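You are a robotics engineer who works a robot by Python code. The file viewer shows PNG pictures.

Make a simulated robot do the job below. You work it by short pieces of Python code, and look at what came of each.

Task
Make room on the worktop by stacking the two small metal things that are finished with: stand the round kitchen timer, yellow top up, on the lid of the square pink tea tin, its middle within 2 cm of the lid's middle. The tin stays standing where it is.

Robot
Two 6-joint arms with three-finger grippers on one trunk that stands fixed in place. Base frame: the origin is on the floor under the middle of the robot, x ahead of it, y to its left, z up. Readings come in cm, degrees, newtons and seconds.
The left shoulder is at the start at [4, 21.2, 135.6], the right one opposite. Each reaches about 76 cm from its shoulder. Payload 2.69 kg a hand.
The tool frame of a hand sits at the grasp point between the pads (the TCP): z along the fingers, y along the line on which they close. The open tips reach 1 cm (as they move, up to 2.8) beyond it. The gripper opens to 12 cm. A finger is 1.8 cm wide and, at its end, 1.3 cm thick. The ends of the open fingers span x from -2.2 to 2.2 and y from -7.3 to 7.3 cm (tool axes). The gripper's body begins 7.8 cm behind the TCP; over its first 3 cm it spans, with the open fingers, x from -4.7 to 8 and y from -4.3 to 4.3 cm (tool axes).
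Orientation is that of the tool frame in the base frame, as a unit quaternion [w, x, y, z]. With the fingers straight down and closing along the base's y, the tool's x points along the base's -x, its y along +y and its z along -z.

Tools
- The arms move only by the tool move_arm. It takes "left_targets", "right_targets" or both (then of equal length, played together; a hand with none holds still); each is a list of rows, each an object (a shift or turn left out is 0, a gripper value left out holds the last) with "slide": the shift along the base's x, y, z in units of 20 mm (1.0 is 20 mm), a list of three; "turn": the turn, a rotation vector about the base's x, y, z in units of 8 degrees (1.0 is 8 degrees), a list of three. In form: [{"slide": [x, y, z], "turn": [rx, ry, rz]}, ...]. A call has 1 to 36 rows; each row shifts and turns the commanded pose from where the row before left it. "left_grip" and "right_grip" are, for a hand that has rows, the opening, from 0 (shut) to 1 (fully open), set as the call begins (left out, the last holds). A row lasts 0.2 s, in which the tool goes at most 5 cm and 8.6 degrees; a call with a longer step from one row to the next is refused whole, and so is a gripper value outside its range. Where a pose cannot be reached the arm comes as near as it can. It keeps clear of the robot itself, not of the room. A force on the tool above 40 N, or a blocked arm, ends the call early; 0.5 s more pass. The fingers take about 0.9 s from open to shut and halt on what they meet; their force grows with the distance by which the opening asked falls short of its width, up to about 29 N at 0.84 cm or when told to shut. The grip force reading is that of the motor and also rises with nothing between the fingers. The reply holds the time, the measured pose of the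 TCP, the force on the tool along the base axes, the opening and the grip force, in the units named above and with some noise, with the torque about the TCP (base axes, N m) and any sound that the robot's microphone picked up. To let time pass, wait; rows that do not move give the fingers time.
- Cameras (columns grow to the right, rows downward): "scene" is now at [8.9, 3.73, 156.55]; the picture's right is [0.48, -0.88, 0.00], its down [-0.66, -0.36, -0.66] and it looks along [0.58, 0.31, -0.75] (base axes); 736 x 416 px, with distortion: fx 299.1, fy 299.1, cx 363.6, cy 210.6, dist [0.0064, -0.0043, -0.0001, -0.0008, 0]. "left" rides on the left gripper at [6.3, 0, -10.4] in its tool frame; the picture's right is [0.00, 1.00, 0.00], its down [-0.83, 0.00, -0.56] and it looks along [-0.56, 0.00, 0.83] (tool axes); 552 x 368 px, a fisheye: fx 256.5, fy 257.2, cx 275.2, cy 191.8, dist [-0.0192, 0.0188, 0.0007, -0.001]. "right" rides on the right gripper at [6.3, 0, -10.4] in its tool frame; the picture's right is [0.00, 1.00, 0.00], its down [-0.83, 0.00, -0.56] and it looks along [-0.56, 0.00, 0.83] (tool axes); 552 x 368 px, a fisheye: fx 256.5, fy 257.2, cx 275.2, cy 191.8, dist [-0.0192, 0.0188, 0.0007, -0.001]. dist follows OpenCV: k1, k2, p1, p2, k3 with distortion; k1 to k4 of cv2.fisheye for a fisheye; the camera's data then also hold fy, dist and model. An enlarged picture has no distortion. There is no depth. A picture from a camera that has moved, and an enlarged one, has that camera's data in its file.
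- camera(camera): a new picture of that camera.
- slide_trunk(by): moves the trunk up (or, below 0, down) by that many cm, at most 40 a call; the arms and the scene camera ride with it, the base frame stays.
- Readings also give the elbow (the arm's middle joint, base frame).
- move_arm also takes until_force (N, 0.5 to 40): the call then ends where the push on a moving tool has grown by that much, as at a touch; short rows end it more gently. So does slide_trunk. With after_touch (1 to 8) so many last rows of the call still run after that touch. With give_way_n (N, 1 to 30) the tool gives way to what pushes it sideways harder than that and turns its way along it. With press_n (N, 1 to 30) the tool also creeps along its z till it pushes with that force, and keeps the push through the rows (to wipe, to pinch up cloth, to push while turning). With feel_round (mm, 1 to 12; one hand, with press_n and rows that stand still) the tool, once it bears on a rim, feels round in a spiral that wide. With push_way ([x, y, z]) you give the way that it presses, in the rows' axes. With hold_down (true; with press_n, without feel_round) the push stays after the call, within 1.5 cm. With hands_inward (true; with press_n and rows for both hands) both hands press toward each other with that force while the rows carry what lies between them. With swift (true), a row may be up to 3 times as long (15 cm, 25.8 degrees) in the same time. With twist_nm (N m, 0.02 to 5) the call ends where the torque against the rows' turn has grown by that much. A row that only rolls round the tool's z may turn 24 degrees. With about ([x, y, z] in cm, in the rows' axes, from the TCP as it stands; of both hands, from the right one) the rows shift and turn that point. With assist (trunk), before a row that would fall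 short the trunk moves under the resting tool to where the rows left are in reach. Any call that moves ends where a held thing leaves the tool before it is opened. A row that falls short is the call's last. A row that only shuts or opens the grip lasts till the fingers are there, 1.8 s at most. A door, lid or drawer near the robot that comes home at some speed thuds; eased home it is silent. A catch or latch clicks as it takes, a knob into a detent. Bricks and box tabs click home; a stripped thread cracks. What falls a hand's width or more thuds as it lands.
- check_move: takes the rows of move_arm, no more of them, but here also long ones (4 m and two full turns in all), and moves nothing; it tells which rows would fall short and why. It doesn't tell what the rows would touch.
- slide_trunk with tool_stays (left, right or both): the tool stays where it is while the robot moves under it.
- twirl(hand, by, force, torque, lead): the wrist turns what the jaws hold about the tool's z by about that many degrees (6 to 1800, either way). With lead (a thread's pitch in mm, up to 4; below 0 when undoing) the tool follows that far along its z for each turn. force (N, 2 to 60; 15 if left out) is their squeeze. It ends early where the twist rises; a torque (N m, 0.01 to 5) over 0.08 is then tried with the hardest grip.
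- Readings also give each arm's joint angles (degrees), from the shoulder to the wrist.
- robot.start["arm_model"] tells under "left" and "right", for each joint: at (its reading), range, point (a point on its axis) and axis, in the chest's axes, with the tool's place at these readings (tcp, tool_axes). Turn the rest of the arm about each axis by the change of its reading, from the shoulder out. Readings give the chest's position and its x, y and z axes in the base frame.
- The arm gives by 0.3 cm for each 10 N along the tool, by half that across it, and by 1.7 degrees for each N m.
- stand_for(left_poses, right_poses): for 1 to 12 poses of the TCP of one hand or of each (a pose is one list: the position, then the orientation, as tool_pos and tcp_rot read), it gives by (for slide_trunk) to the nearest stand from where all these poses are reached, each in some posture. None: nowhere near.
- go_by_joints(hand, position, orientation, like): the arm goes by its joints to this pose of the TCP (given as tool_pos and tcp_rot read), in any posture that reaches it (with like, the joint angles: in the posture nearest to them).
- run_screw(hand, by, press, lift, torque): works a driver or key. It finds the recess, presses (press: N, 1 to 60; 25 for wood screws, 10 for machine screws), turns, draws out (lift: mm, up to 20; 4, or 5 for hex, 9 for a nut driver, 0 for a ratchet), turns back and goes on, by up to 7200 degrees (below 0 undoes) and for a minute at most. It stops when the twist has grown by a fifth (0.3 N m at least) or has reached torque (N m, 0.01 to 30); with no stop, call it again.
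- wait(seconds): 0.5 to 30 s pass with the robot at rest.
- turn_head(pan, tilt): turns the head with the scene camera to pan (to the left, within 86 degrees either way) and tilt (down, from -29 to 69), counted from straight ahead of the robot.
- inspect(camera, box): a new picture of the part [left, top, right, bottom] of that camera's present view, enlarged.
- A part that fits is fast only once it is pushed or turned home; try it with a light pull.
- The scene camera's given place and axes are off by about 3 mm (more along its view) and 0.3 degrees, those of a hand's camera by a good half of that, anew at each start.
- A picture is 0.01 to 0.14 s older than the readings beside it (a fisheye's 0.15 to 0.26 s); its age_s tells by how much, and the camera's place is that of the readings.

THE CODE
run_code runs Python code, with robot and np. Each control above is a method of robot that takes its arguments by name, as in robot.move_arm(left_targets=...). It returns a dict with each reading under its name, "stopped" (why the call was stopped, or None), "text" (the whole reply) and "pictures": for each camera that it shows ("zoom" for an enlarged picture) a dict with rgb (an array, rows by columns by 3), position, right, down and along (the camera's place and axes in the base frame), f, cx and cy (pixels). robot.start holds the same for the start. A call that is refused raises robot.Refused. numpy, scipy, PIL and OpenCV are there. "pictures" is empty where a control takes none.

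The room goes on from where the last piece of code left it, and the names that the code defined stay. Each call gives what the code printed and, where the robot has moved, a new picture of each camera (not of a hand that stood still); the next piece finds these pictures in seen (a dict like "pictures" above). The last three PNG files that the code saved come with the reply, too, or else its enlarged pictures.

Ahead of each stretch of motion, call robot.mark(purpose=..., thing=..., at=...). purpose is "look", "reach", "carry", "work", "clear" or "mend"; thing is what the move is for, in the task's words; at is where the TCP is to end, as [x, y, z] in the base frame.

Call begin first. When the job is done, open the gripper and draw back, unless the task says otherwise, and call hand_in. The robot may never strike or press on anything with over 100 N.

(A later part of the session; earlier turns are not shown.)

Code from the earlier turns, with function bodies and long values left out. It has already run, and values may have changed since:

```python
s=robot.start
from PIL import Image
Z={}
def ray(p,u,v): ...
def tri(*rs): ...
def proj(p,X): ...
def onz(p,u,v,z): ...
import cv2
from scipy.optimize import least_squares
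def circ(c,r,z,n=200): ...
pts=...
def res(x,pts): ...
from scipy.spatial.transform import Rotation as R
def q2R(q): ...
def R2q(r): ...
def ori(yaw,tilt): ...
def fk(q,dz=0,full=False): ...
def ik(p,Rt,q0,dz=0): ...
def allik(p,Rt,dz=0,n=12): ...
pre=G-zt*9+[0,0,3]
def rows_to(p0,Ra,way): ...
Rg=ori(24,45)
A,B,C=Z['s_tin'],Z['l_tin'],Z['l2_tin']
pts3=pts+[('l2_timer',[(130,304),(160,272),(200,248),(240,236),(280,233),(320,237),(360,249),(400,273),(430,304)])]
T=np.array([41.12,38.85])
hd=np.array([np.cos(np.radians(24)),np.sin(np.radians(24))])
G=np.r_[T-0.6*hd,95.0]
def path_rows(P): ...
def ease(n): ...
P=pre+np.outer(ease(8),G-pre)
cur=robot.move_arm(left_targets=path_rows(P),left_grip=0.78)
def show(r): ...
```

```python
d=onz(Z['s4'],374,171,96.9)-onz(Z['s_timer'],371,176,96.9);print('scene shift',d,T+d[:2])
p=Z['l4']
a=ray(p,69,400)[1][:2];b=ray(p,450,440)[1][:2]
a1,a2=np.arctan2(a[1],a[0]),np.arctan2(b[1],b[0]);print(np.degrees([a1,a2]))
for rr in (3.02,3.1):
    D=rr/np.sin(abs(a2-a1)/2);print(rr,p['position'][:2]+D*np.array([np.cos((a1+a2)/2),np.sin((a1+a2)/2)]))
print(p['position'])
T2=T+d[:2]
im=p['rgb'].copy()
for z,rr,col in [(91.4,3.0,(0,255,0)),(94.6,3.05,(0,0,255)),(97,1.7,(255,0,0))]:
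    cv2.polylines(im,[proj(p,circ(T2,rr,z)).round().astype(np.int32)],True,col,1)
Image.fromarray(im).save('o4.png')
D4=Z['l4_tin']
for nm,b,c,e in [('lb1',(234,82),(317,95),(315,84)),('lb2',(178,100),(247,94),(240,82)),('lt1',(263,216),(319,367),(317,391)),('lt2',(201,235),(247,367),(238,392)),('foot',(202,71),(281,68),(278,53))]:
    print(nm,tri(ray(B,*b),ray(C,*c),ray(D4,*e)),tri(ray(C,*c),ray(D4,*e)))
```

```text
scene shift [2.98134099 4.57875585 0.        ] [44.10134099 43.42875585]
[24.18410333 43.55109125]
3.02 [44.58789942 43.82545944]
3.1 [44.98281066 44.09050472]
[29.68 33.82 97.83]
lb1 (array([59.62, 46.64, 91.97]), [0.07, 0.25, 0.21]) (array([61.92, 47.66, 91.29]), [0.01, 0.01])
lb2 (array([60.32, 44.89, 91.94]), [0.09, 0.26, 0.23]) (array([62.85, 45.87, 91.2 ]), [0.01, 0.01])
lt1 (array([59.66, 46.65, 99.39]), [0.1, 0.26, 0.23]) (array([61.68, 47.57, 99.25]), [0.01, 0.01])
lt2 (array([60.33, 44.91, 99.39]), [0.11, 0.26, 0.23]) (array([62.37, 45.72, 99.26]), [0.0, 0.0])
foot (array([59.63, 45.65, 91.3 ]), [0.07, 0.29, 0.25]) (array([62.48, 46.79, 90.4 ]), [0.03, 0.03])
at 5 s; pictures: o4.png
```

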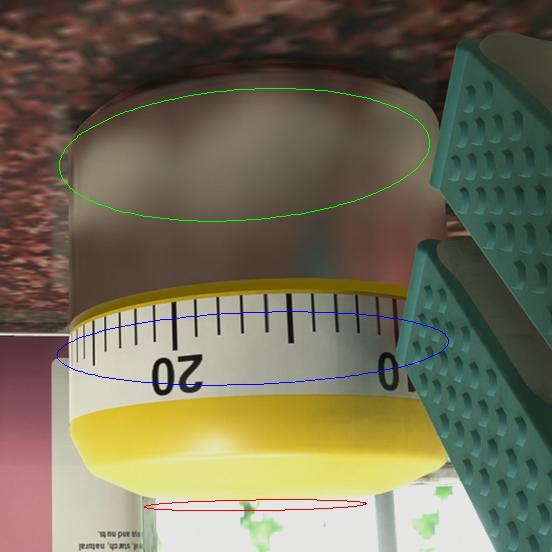

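```python
p=robot.inspect(camera='scene',box=[290,136,360,202])['pictures']['zoom'];Z['s_tin2']=p
Image.fromarray(np.vstack([Z['s_tin']['rgb'],p['rgb']])).save('cmp.png')
obs={'lb1':[('s_tin',337,340),('l_tin',234,82),('l2_tin',317,95),('l4_tin',315,84)],
'lb2':[('s_tin',374,344),('l_tin',178,100),('l2_tin',247,94),('l4_tin',240,82)],
'lt1':[('s_tin',320,223),('l_tin',263,216),('l2_tin',319,367),('l4_tin',317,391)],
'lt2':[('s_tin',359,227),('l_tin',201,235),('l2_tin',247,367),('l4_tin',238,392)],
'foot':[('s_tin',355,357),('l_tin',202,71),('l2_tin',281,68),('l4_tin',278,53)],
'lid':[('s_tin',353,121),('l_tin',281,384),('l2_tin',281,492)],
'ttop':[('s_timer',371,170),('l_timer',280,312),('l2_timer',281,462)],
'tick15':[('s_timer',367,290),('l2_timer',261,243)],
'tick20':[('s_timer',411,279),('l2_timer',174,268)],
'tick10':[('s_timer',325,282),('l_timer',281,118),('l2_timer',355,256)]}
views={'s':0,'l':1,'l2':2,'l4':3};names=list(obs)
X0=np.array([tri(*[ray(Z[n],u,v) for n,u,v in obs[k]])[0] for k in names])
def ba(x):
    E=x[:24].reshape(4,6);X=x[24:].reshape(-1,3);o=[]
    for k,P in zip(names,X):
        for n,u,v in obs[k]:
            e=E[views[n.split('_')[0]]];oo,dd=ray(Z[n],u,v);oo=oo+e[:3];dd=R.from_rotvec(np.radians(e[3:])).apply(dd)
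            o+=list(np.cross(P-oo,dd)/0.06)
    o+=list(E[0]/[.3,.3,.3,.3,.3,.3])+list((E[1:]/[.2,.2,.2,.25,.25,.25]).ravel())
    return o
f=least_squares(ba,np.r_[np.zeros(24),X0.ravel()])
print(f.x[:24].reshape(4,6).round(2),f.cost)
for k,P in zip(names,f.x[24:].reshape(-1,3)):print(k,P.round(2))
```

```text
[[-0.32 -0.01 -0.07  0.07 -0.27  0.21]
 [ 0.15  0.08 -0.07 -0.09  0.06  0.09]
 [-0.03 -0.03 -0.05  0.02  0.32 -0.06]
 [ 0.02 -0.04  0.15  0.08 -0.11 -0.04]] 15.236926726870223
lb1 [59.58 46.6  91.98]
lb2 [60.25 44.85 91.96]
lt1 [59.62 46.61 99.39]
lt2 [60.27 44.87 99.4 ]
foot [59.57 45.6  91.31]
lid [ 63.54  47.09 102.26]
ttop [41.39 39.   96.8 ]
tick15 [38.36 37.32 94.57]
tick20 [39.48 36.18 94.6 ]
tick10 [38.06 38.96 94.45]
at 5 s; pictures: cmp.png
```

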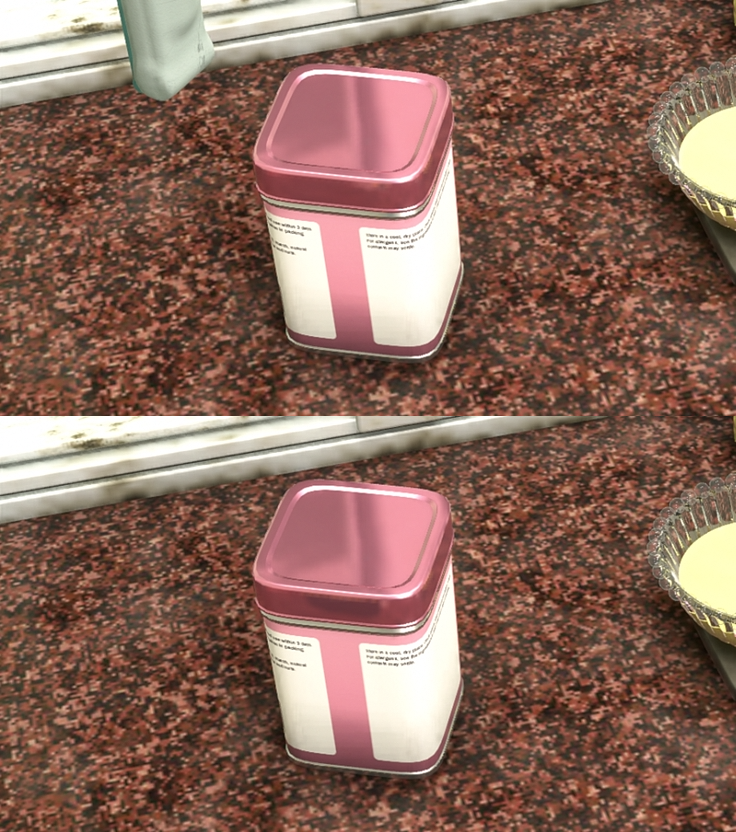

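```python
ld=np.array([-hd[1],hd[0]]);tcp=np.array(cur['left_tool_pos'])
def rel(P): P=np.array(P)-tcp;return np.round([P[:2]@hd,P[:2]@ld,P[2]],2)
def fray(p,u,v):
    K=np.array([[p['f'],0,p['cx']],[0,p['fy'],p['cy']],[0,0,1]])
    x,y=cv2.fisheye.undistortPoints(np.array([[[u,v]]],float),K,p['dist'])[0,0]
    d=p['along']+x*p['right']+y*p['down'];return p['position'],d/np.linalg.norm(d)
F=dict(s['pictures']['left']);F2=dict(F);F3=dict(F)
for k in('position','right','down','along'):F2[k]=Z['l2_tin'][k];F3[k]=Z['l4'][k]
c,e=tri(ray(Z['s_area'],384,254),ray(Z['l_area'],132,299),fray(F2,384,90));print('cloth corner',c,e,rel(c))
c,e=tri(ray(Z['s_area'],366,194),ray(Z['l_area'],189,351));print('cloth far',c,e,rel(c))
print('cloth mid',rel(onz(Z['l_area'],165,328,93)))
print('thumb knuckle',rel(onz(Z['s4'],604,360,96.5)),'finger knuckle',rel(onz(Z['s4'],221,282,97.5)))
T2=np.array([44.35,43.6]);print('timer',rel(np.r_[T2,95]))
def ony(rayv,y):
    o,d=rayv;o=Rg.inv().apply(o-tcp);d=Rg.inv().apply(d);return (o+d*(y-o[1])/d[1])
for uv in [(458,42),(431,185),(416,243),(396,358)]:
    t=ony(ray(Z['l4'],*uv),4.7);print(t.round(2),rel(tcp+Rg.apply(t)))
for uv in [(478,265),(460,325),(443,358),(430,397)]:
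    t=ony(ray(Z['l3'],*uv),4.7);print(t.round(2),rel(tcp+Rg.apply(t)))
```

```text
cloth corner [36.06 46.34 94.71] [0.28, 0.3, 0.08] [-1.    8.95 -0.4 ]
cloth far [42.84 55.54 92.53] [0.26, 0.26] [ 8.94 14.6  -2.58]
cloth mid [ 4.31 12.41 -2.11]
thumb knuckle [-2.23 -7.16  1.39] finger knuckle [-0.63  6.72  2.39]
timer [ 5.46  3.07 -0.11]
[2.41 4.7  2.07] [-0.24  4.7  -3.17]
[0.61 4.7  2.03] [ 1.    4.7  -1.87]
[-0.28  4.7   2.15] [ 1.71  4.7  -1.32]
[-2.03  4.7   2.05] [ 2.88  4.7  -0.01]
[ 2.75  4.7  -3.33] [-4.3   4.7   0.41]
[ 1.23  4.7  -3.45] [-3.31  4.7   1.57]
[ 0.02  4.7  -3.25] [-2.31  4.7   2.29]
[-1.4   4.7  -3.28] [-1.33  4.7   3.31]
at 5 s; pictures: none, as the robot has not moved
```

```python
def W(f_,l_,z_): return np.r_[G[:2]+f_*hd+l_*ld,G[2]+z_]
def bez(C,u):
    from math import comb
    C=np.array(C,float);n=len(C)-1
    return sum(np.outer(comb(n,i)*u**i*(1-u)**(n-i),C[i]) for i in range(n+1))
G2=np.r_[T2-0.4*hd,94.9]
robot.mark(purpose='mend',thing='kitchen timer',at=G2.tolist())
m=W(0.3,1.6,0.4)
cur=robot.move_arm(left_targets=path_rows(bez([G,W(0,0.8,0.2),m],np.linspace(0,1,3))))
assert cur['stopped'] is None
cur=robot.move_arm(left_targets=path_rows(bez([m,W(1.5,2.95,0.7),G2],np.array([0,.25,.5,.72,.9,1]))),left_grip=0.69)
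show(cur)
for name,cam,box in [('l5','left',[160,80,400,300]),('s5','scene',[245,180,365,270])]:
    p=robot.inspect(camera=cam,box=box)['pictures']['zoom'];Z[name]=p;Image.fromarray(p['rgb']).save(name+'.png')
```

```text
stopped None
t 7.0
left_tool_pos [43.97, 43.32, 94.79]
left_tcp_rot [0.372, -0.193, 0.905, 0.079]
left_force [-0.8, -0.8, 0.2]
left_ft_torque [0.01, -0.02, 0.0]
left_width 8.28
left_grip_force 0.0
left_joint angles [-2.5, 33.5, 0.0, 98.0, 9.6, -55.7, 35.2]
left_elbow [5.83, 37.18, 110.99]
left joints allow a turn about the tool's z of [200.0, -130.0]
at 7 s; pictures: scene, left, l5.png, s5.png
```

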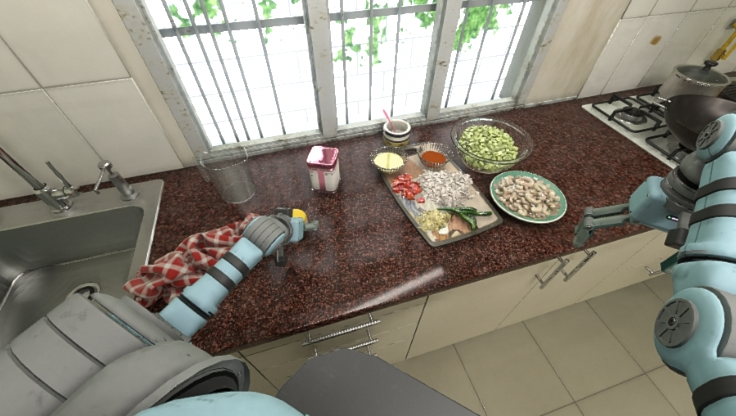

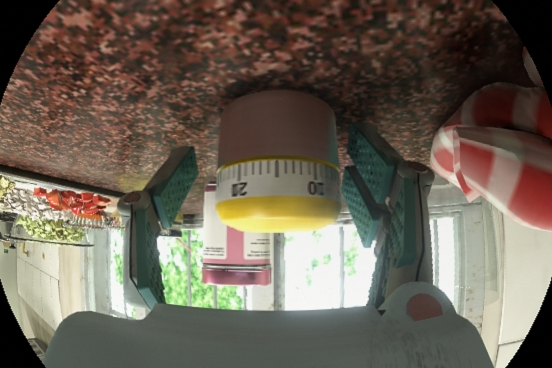

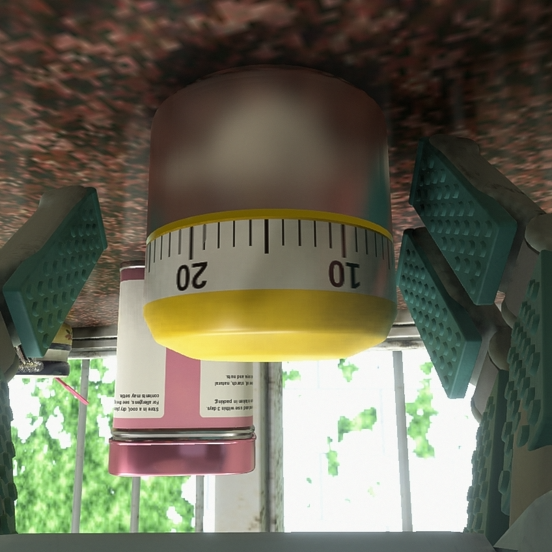

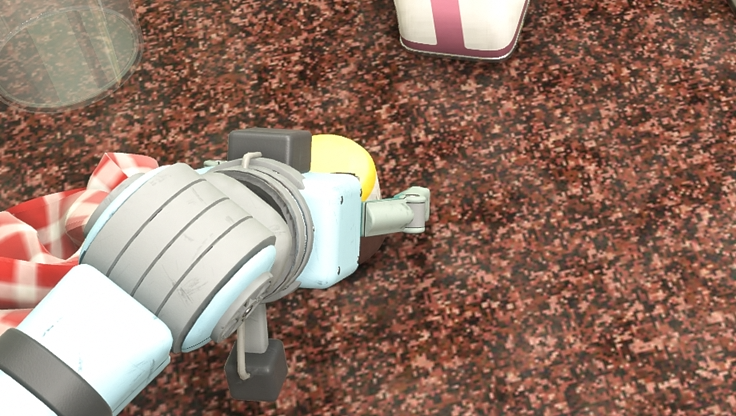

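```python
def centre(p,ul,ur,rr=3.02):
    a=ray(p,*ul)[1][:2];b=ray(p,*ur)[1][:2]
    a1,a2=np.arctan2(a[1],a[0]),np.arctan2(b[1],b[0])
    return p['position'][:2]+rr/np.sin(abs(a2-a1)/2)*np.array([np.cos((a1+a2)/2),np.sin((a1+a2)/2)])
tcp=np.array(cur['left_tool_pos'])
c=centre(Z['l5'],(144,300),(395,300));print(c,rel(np.r_[c,95]))
if abs(rel(np.r_[c,95])[0]-0.4)<0.8:
    robot.mark(purpose='reach',thing='kitchen timer',at=G2.tolist())
    cur=robot.move_arm(left_targets=[{'slide':[0,0,0]}],left_grip=0.44)
    show(cur)
    for name,cam,box in [('l6','left',[160,80,400,300])]:
        p=robot.inspect(camera=cam,box=box)['pictures']['zoom'];Z[name]=p;Image.fromarray(p['rgb']).save(name+'.png')
```

```text
[44.28043356 43.72451417] [0.45 0.24 0.21]
stopped None
t 7.8
left_tool_pos [44.0, 43.32, 94.76]
left_tcp_rot [0.375, -0.193, 0.903, 0.081]
left_force [-0.2, -0.5, 0.6]
left_mean force [-0.15, 0.13, 0.08]
left_ft_torque [0.03, 0.01, -0.01]
left_width 6.15
left_grip_force 23.6
left_joint angles [-2.5, 33.3, 0.0, 97.9, 9.1, -55.2, 35.3]
left_elbow [5.6, 37.06, 110.88]
left joints allow a turn about the tool's z of [200.0, -130.0]
at 8 s; pictures: scene, left, l6.png
```

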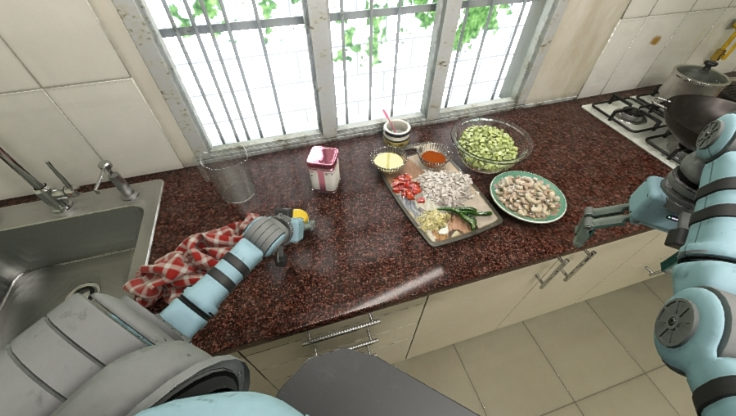

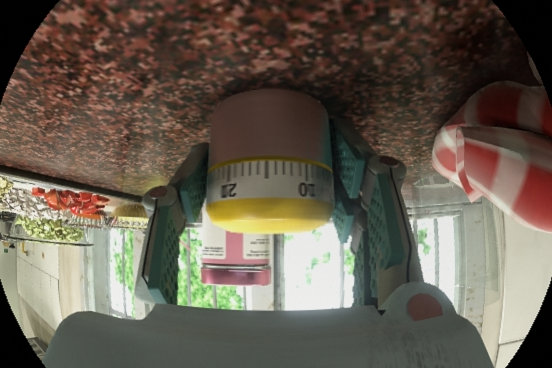

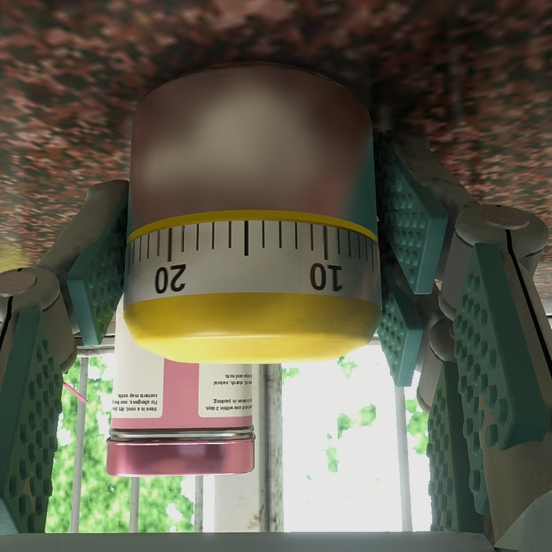

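```python
tcp=np.array(cur['left_tool_pos'])
c=centre(Z['l6'],(124,300),(381,300),3.11);off=c-tcp[:2];print(c,rel(np.r_[c,95]))
L=np.array([63.55,47.1])
H=np.r_[L-off,108.4]
P=bez([G2,G2+[0,0,12],np.r_[G2[:2]+.3*(H[:2]-G2[:2]),110.5],H],ease(14))
print(P.round(1))
rows=path_rows(P)
print(robot.check_move(left_targets=rows)['text'])
robot.mark(purpose='carry',thing='kitchen timer',at=H.tolist())
cur=robot.move_arm(left_targets=rows);show(cur)
for name,cam,box in [('l7','left',[160,40,400,280]),('s7','scene',[270,105,370,205])]:
    p=robot.inspect(camera=cam,box=box)['pictures']['zoom'];Z[name]=p;Image.fromarray(p['rgb']).save(name+'.png')
```

```text
[44.64234041 43.44434745] [ 0.64 -0.15  0.24]
[[ 44.   43.4  94.9]
 [ 44.   43.4  95.4]
 [ 44.   43.4  96.8]
 [ 44.2  43.5  98.8]
 [ 44.7  43.6 101.1]
 [ 45.5  43.7 103.3]
 [ 46.7  44.  105.3]
 [ 48.5  44.3 106.9]
 [ 50.7  44.7 108.1]
 [ 53.2  45.2 108.7]
 [ 55.9  45.7 109. ]
 [ 58.5  46.2 108.9]
 [ 60.8  46.6 108.7]
 [ 62.3  46.9 108.5]
 [ 62.9  47.  108.4]]
every row is in reach
stopped None
t 11.1
left_tool_pos [62.75, 47.05, 108.46]
left_tcp_rot [0.374, -0.193, 0.904, 0.081]
left_force [-1.0, 0.0, -2.7]
left_ft_torque [-0.01, -0.02, 0.0]
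left_width 6.15
left_grip_force 22.9
left_joint angles [49.0, 25.1, 0.0, 54.1, 9.4, -60.9, 10.0]
left_elbow [26.07, 33.51, 120.24]
left joints allow a turn about the tool's z of [180.0, -160.0]
at 11 s; pictures: scene, left, l7.png, s7.png
```

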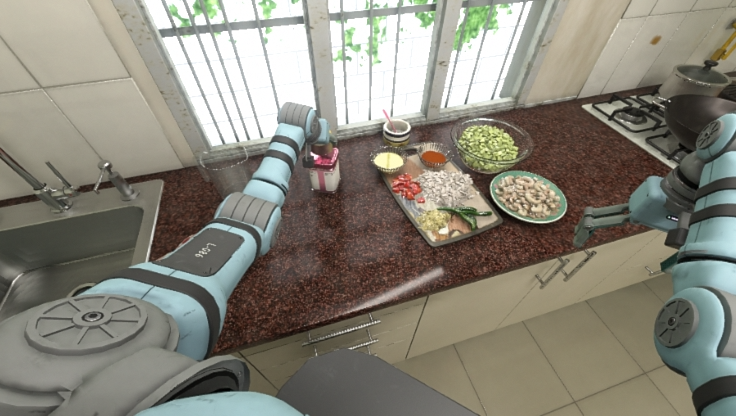

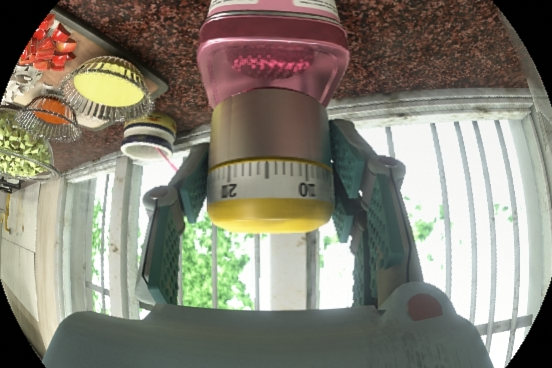

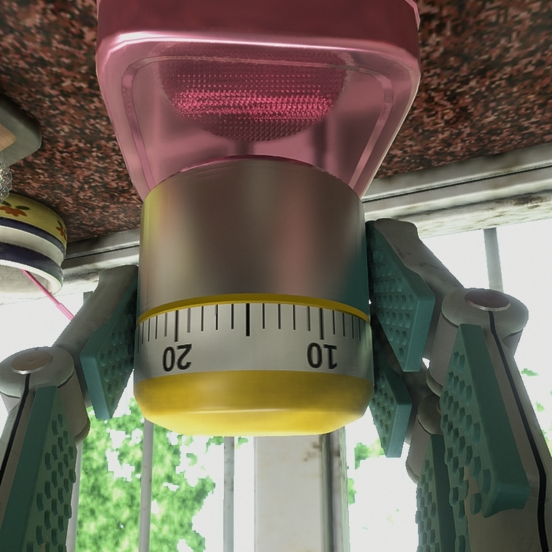

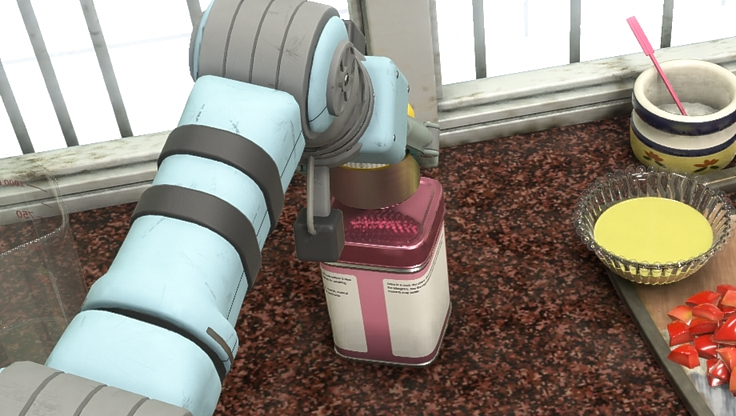

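```python
tcp=np.array(cur['left_tool_pos']);p=Z['l7']
c=centre(p,(134,380),(374,380),3.11);print('timer',c,rel(np.r_[c,105]))
for uv in [(97,70),(125,160),(420,75),(385,160),(258,35)]: print(uv,rel(onz(p,*uv,102.1)))
print('L',rel(np.r_[L,102.2]))
print('foot now',onz(Z['s7'],381,363,91.3),'foot before',onz(Z['s_tin'],355,357,91.3))
```

```text
timer [63.52159516 46.96630607] [ 0.67 -0.39 -3.46]
(97, 70) [-1.96 -4.17 -6.36]
(125, 160) [ 1.61 -4.52 -6.36]
(420, 75) [-1.77  3.73 -6.36]
(385, 160) [ 1.66  3.74 -6.36]
(258, 35) [-2.92 -0.25 -6.36]
L [ 0.75 -0.28 -6.26]
foot now [59.67935836 45.20468148 91.3       ] foot before [59.51428289 45.19136556 91.3       ]
at 11 s; pictures: none, as the robot has not moved
```

```python
E=np.r_[H[:2]+0.25*hd+0.05*ld,105.8]
P=[H,np.r_[(H[:2]+E[:2])/2,107.9],np.r_[E[:2],107.4]]+[np.r_[E[:2],z] for z in (106.95,106.6,106.4,106.2,106.0,105.8,105.6,105.4,105.2,105.0)]
robot.mark(purpose='carry',thing='kitchen timer',at=E.tolist())
cur=robot.move_arm(left_targets=path_rows(P),until_force=3);print(cur['text'])
for name,cam,box in [('l8','left',[160,40,400,280]),('s8','scene',[270,105,370,205])]:
    p=robot.inspect(camera=cam,box=box)['pictures']['zoom'];Z[name]=p;Image.fromarray(p['rgb']).save(name+'.png')
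```

```text
t: 13.2
left_tool_pos: [63.13, 47.16, 106.32]
left_tcp_rot: [0.376, -0.192, 0.903, 0.081]
left_force: [-0.5, 0.0, -1.6]
left_ft_torque: [0.0, -0.01, -0.02]
left_width: 6.15
left_grip_force: 23.9
left_joint angles: [49.2, 24.4, 0.0, 48.7, 8.9, -55.4, 9.5]
left_elbow: [26.05, 33.3, 120.07]
right_tool_pos: [55.33, -21.16, 113.62]
right_tcp_rot: [-0.001, 0.0, 1.0, 0.0]
right_force: [-0.9, 0.1, 0.5]
right_ft_torque: [0.01, -0.02, 0.03]
right_width: 12.01
right_grip_force: 0.1
right_joint angles: [69.8, 0.0, 0.0, 45.2, 0.0, -115.0, 0.0]
right_elbow: [32.53, -21.08, 128.16]
left joints allow a turn about the tool's z of: [180.0, -160.0]
trunk travel left (down, up): [-48.3, 1.5]
chest position: [0.08, 0.04, 135.69]
chest axes: [[1.0, 0.0, -0.0006], [0.0, 1.0, -0.0003], [0.0006, 0.0003, 1.0]]
head pan, tilt: [28.4, 48.9]
stopped in row 8 (left hand): the force on the tool changed by as much as was asked; the commanded pose now lies on the row's line, as far along as the tool got
at 13 s; pictures: scene, left, l8.png, s8.png
```

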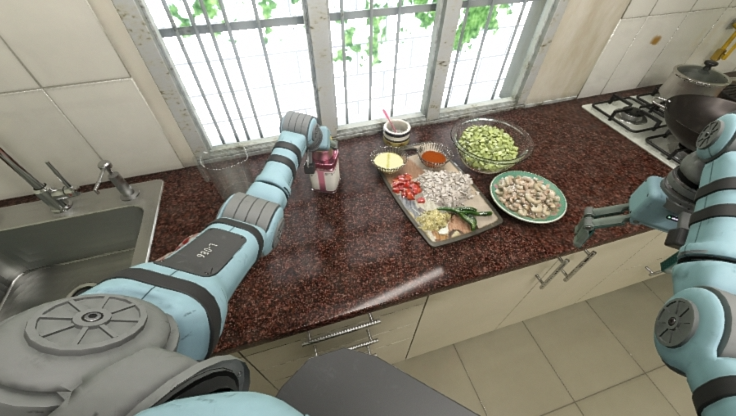

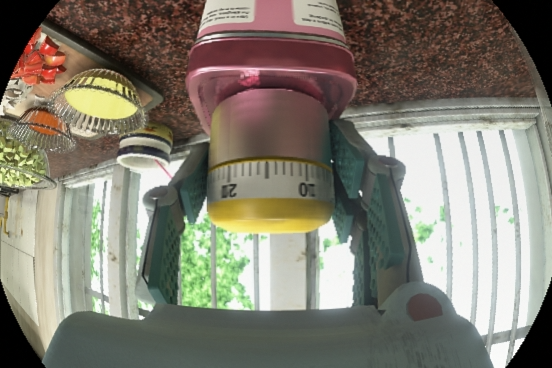

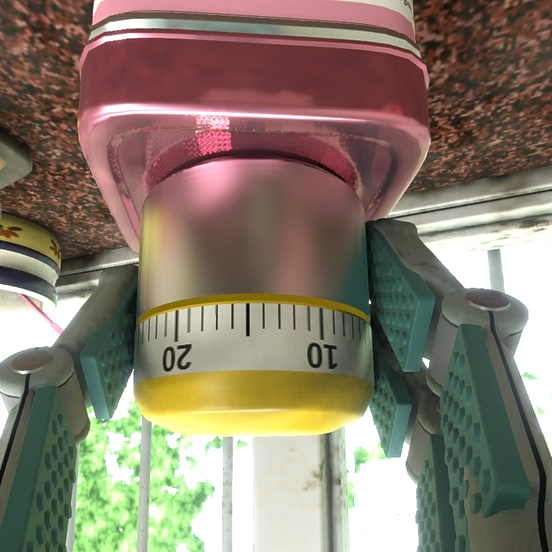

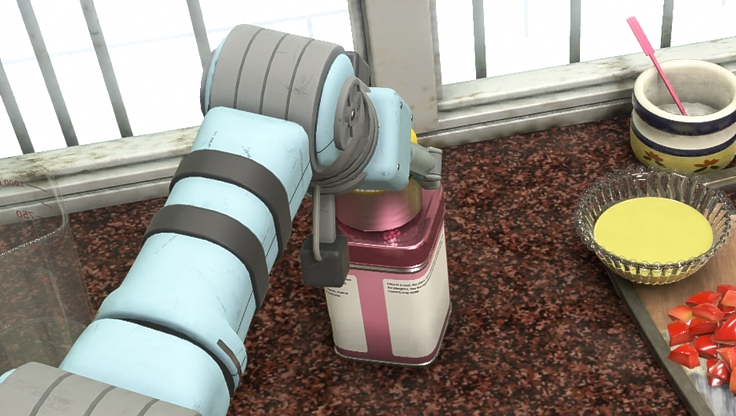

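```python
tcp=np.array(cur['left_tool_pos'])
end=np.r_[tcp[:2]-17*hd,tcp[2]+5]
P=bez([tcp,tcp-Rg.apply([0,0,1])*8,end],ease(9))
print(robot.check_move(left_targets=path_rows(P))['text'])
robot.mark(purpose='clear',thing='kitchen timer',at=end.tolist())
cur=robot.move_arm(left_targets=[{'slide':[0,0,0]}],left_grip=0.8);show(cur)
assert cur['left_width']>8.5
cur=robot.move_arm(left_targets=path_rows(P));print(cur['text'])
for name,cam,box in [('l9','left',[190,70,360,240]),('s9','scene',[283,120,363,200])]:
    p=robot.inspect(camera=cam,box=box)['pictures']['zoom'];Z[name]=p;Image.fromarray(p['rgb']).save(name+'.png')
```

```text
every row is in reach
stopped None
t 13.9
left_tool_pos [63.17, 47.08, 106.29]
left_tcp_rot [0.376, -0.192, 0.903, 0.081]
left_force [-0.2, 0.8, -0.2]
left_mean force [-0.16, 0.02, -0.58]
left_ft_torque [0.03, 0.0, 0.0]
left_width 9.61
left_grip_force 0.0
left_joint angles [49.1, 24.4, 0.0, 48.8, 8.9, -55.4, 9.6]
left_elbow [26.17, 33.28, 120.11]
left joints allow a turn about the tool's z of [180.0, -160.0]
t: 16.2
left_tool_pos: [47.59, 40.22, 111.34]
left_tcp_rot: [0.377, -0.192, 0.902, 0.082]
left_force: [-0.6, 1.0, -1.2]
left_ft_torque: [0.0, 0.03, -0.02]
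left_width: 9.61
left_grip_force: 0.0
left_joint angles: [17.0, 36.6, 0.0, 116.3, 16.2, -90.7, 33.1]
left_elbow: [13.85, 38.71, 113.73]
right_tool_pos: [55.29, -21.18, 113.63]
right_tcp_rot: [-0.001, 0.0, 1.0, 0.0]
right_force: [-0.2, 0.1, 0.2]
right_ft_torque: [0.01, 0.02, 0.01]
right_width: 12.01
right_grip_force: 0.0
right_joint angles: [69.8, 0.0, 0.0, 45.2, 0.0, -115.1, 0.0]
right_elbow: [32.53, -21.08, 128.16]
left joints allow a turn about the tool's z of: [200.0, -140.0]
trunk travel left (down, up): [-48.3, 1.5]
chest position: [0.04, 0.02, 135.69]
chest axes: [[1.0, 0.0, -0.0002], [0.0, 1.0, -0.0001], [0.0002, 0.0001, 1.0]]
head pan, tilt: [28.4, 48.9]
at 16 s; pictures: scene, left, l9.png, s9.png
```

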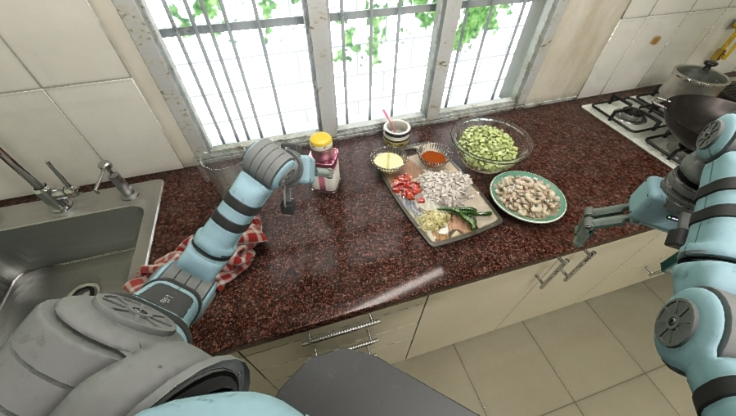

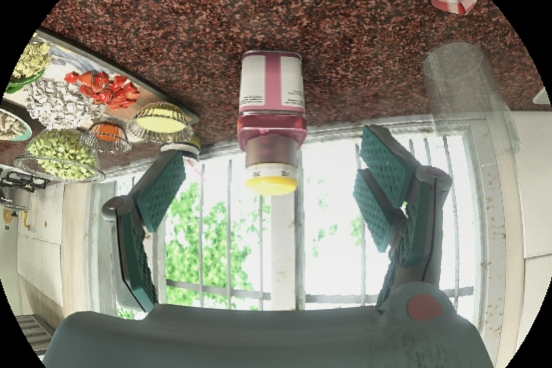

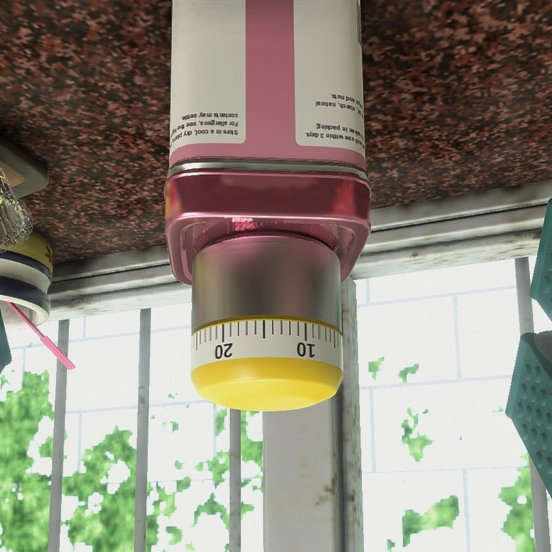

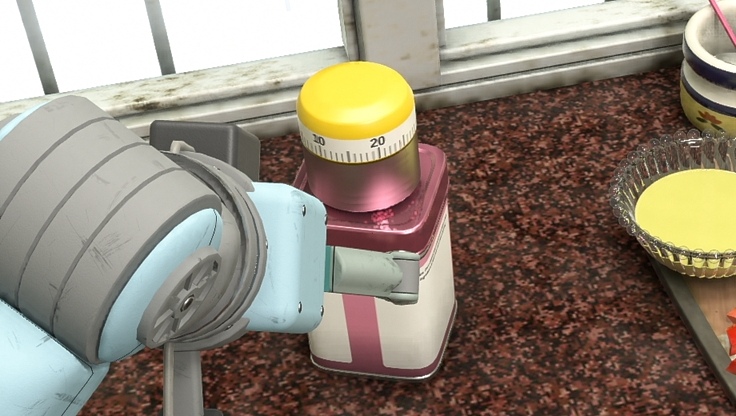

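```python
t,e=tri(ray(Z['s9'],355,88),ray(Z['l9'],267,403));l,_=tri(ray(A,353,121),ray(B,281,384),ray(C,281,492))
print('timer top',t,e,'lid',l,'offset',np.hypot(*(t-l)[:2]))
print('tin foot',onz(Z['s9'],368,377,91.3),onz(Z['s_tin'],355,357,91.3))
```

```text
timer top [ 63.62  46.79 108.53] [0.19, 0.19] lid [ 63.42  46.91 102.41] offset 0.23323807579380704
tin foot [59.58919675 45.20502664 91.3       ] [59.51428289 45.19136556 91.3       ]
at 16 s; pictures: none, as the robot has not moved
```

Request:
hand_in()

```text
Handed in.
```

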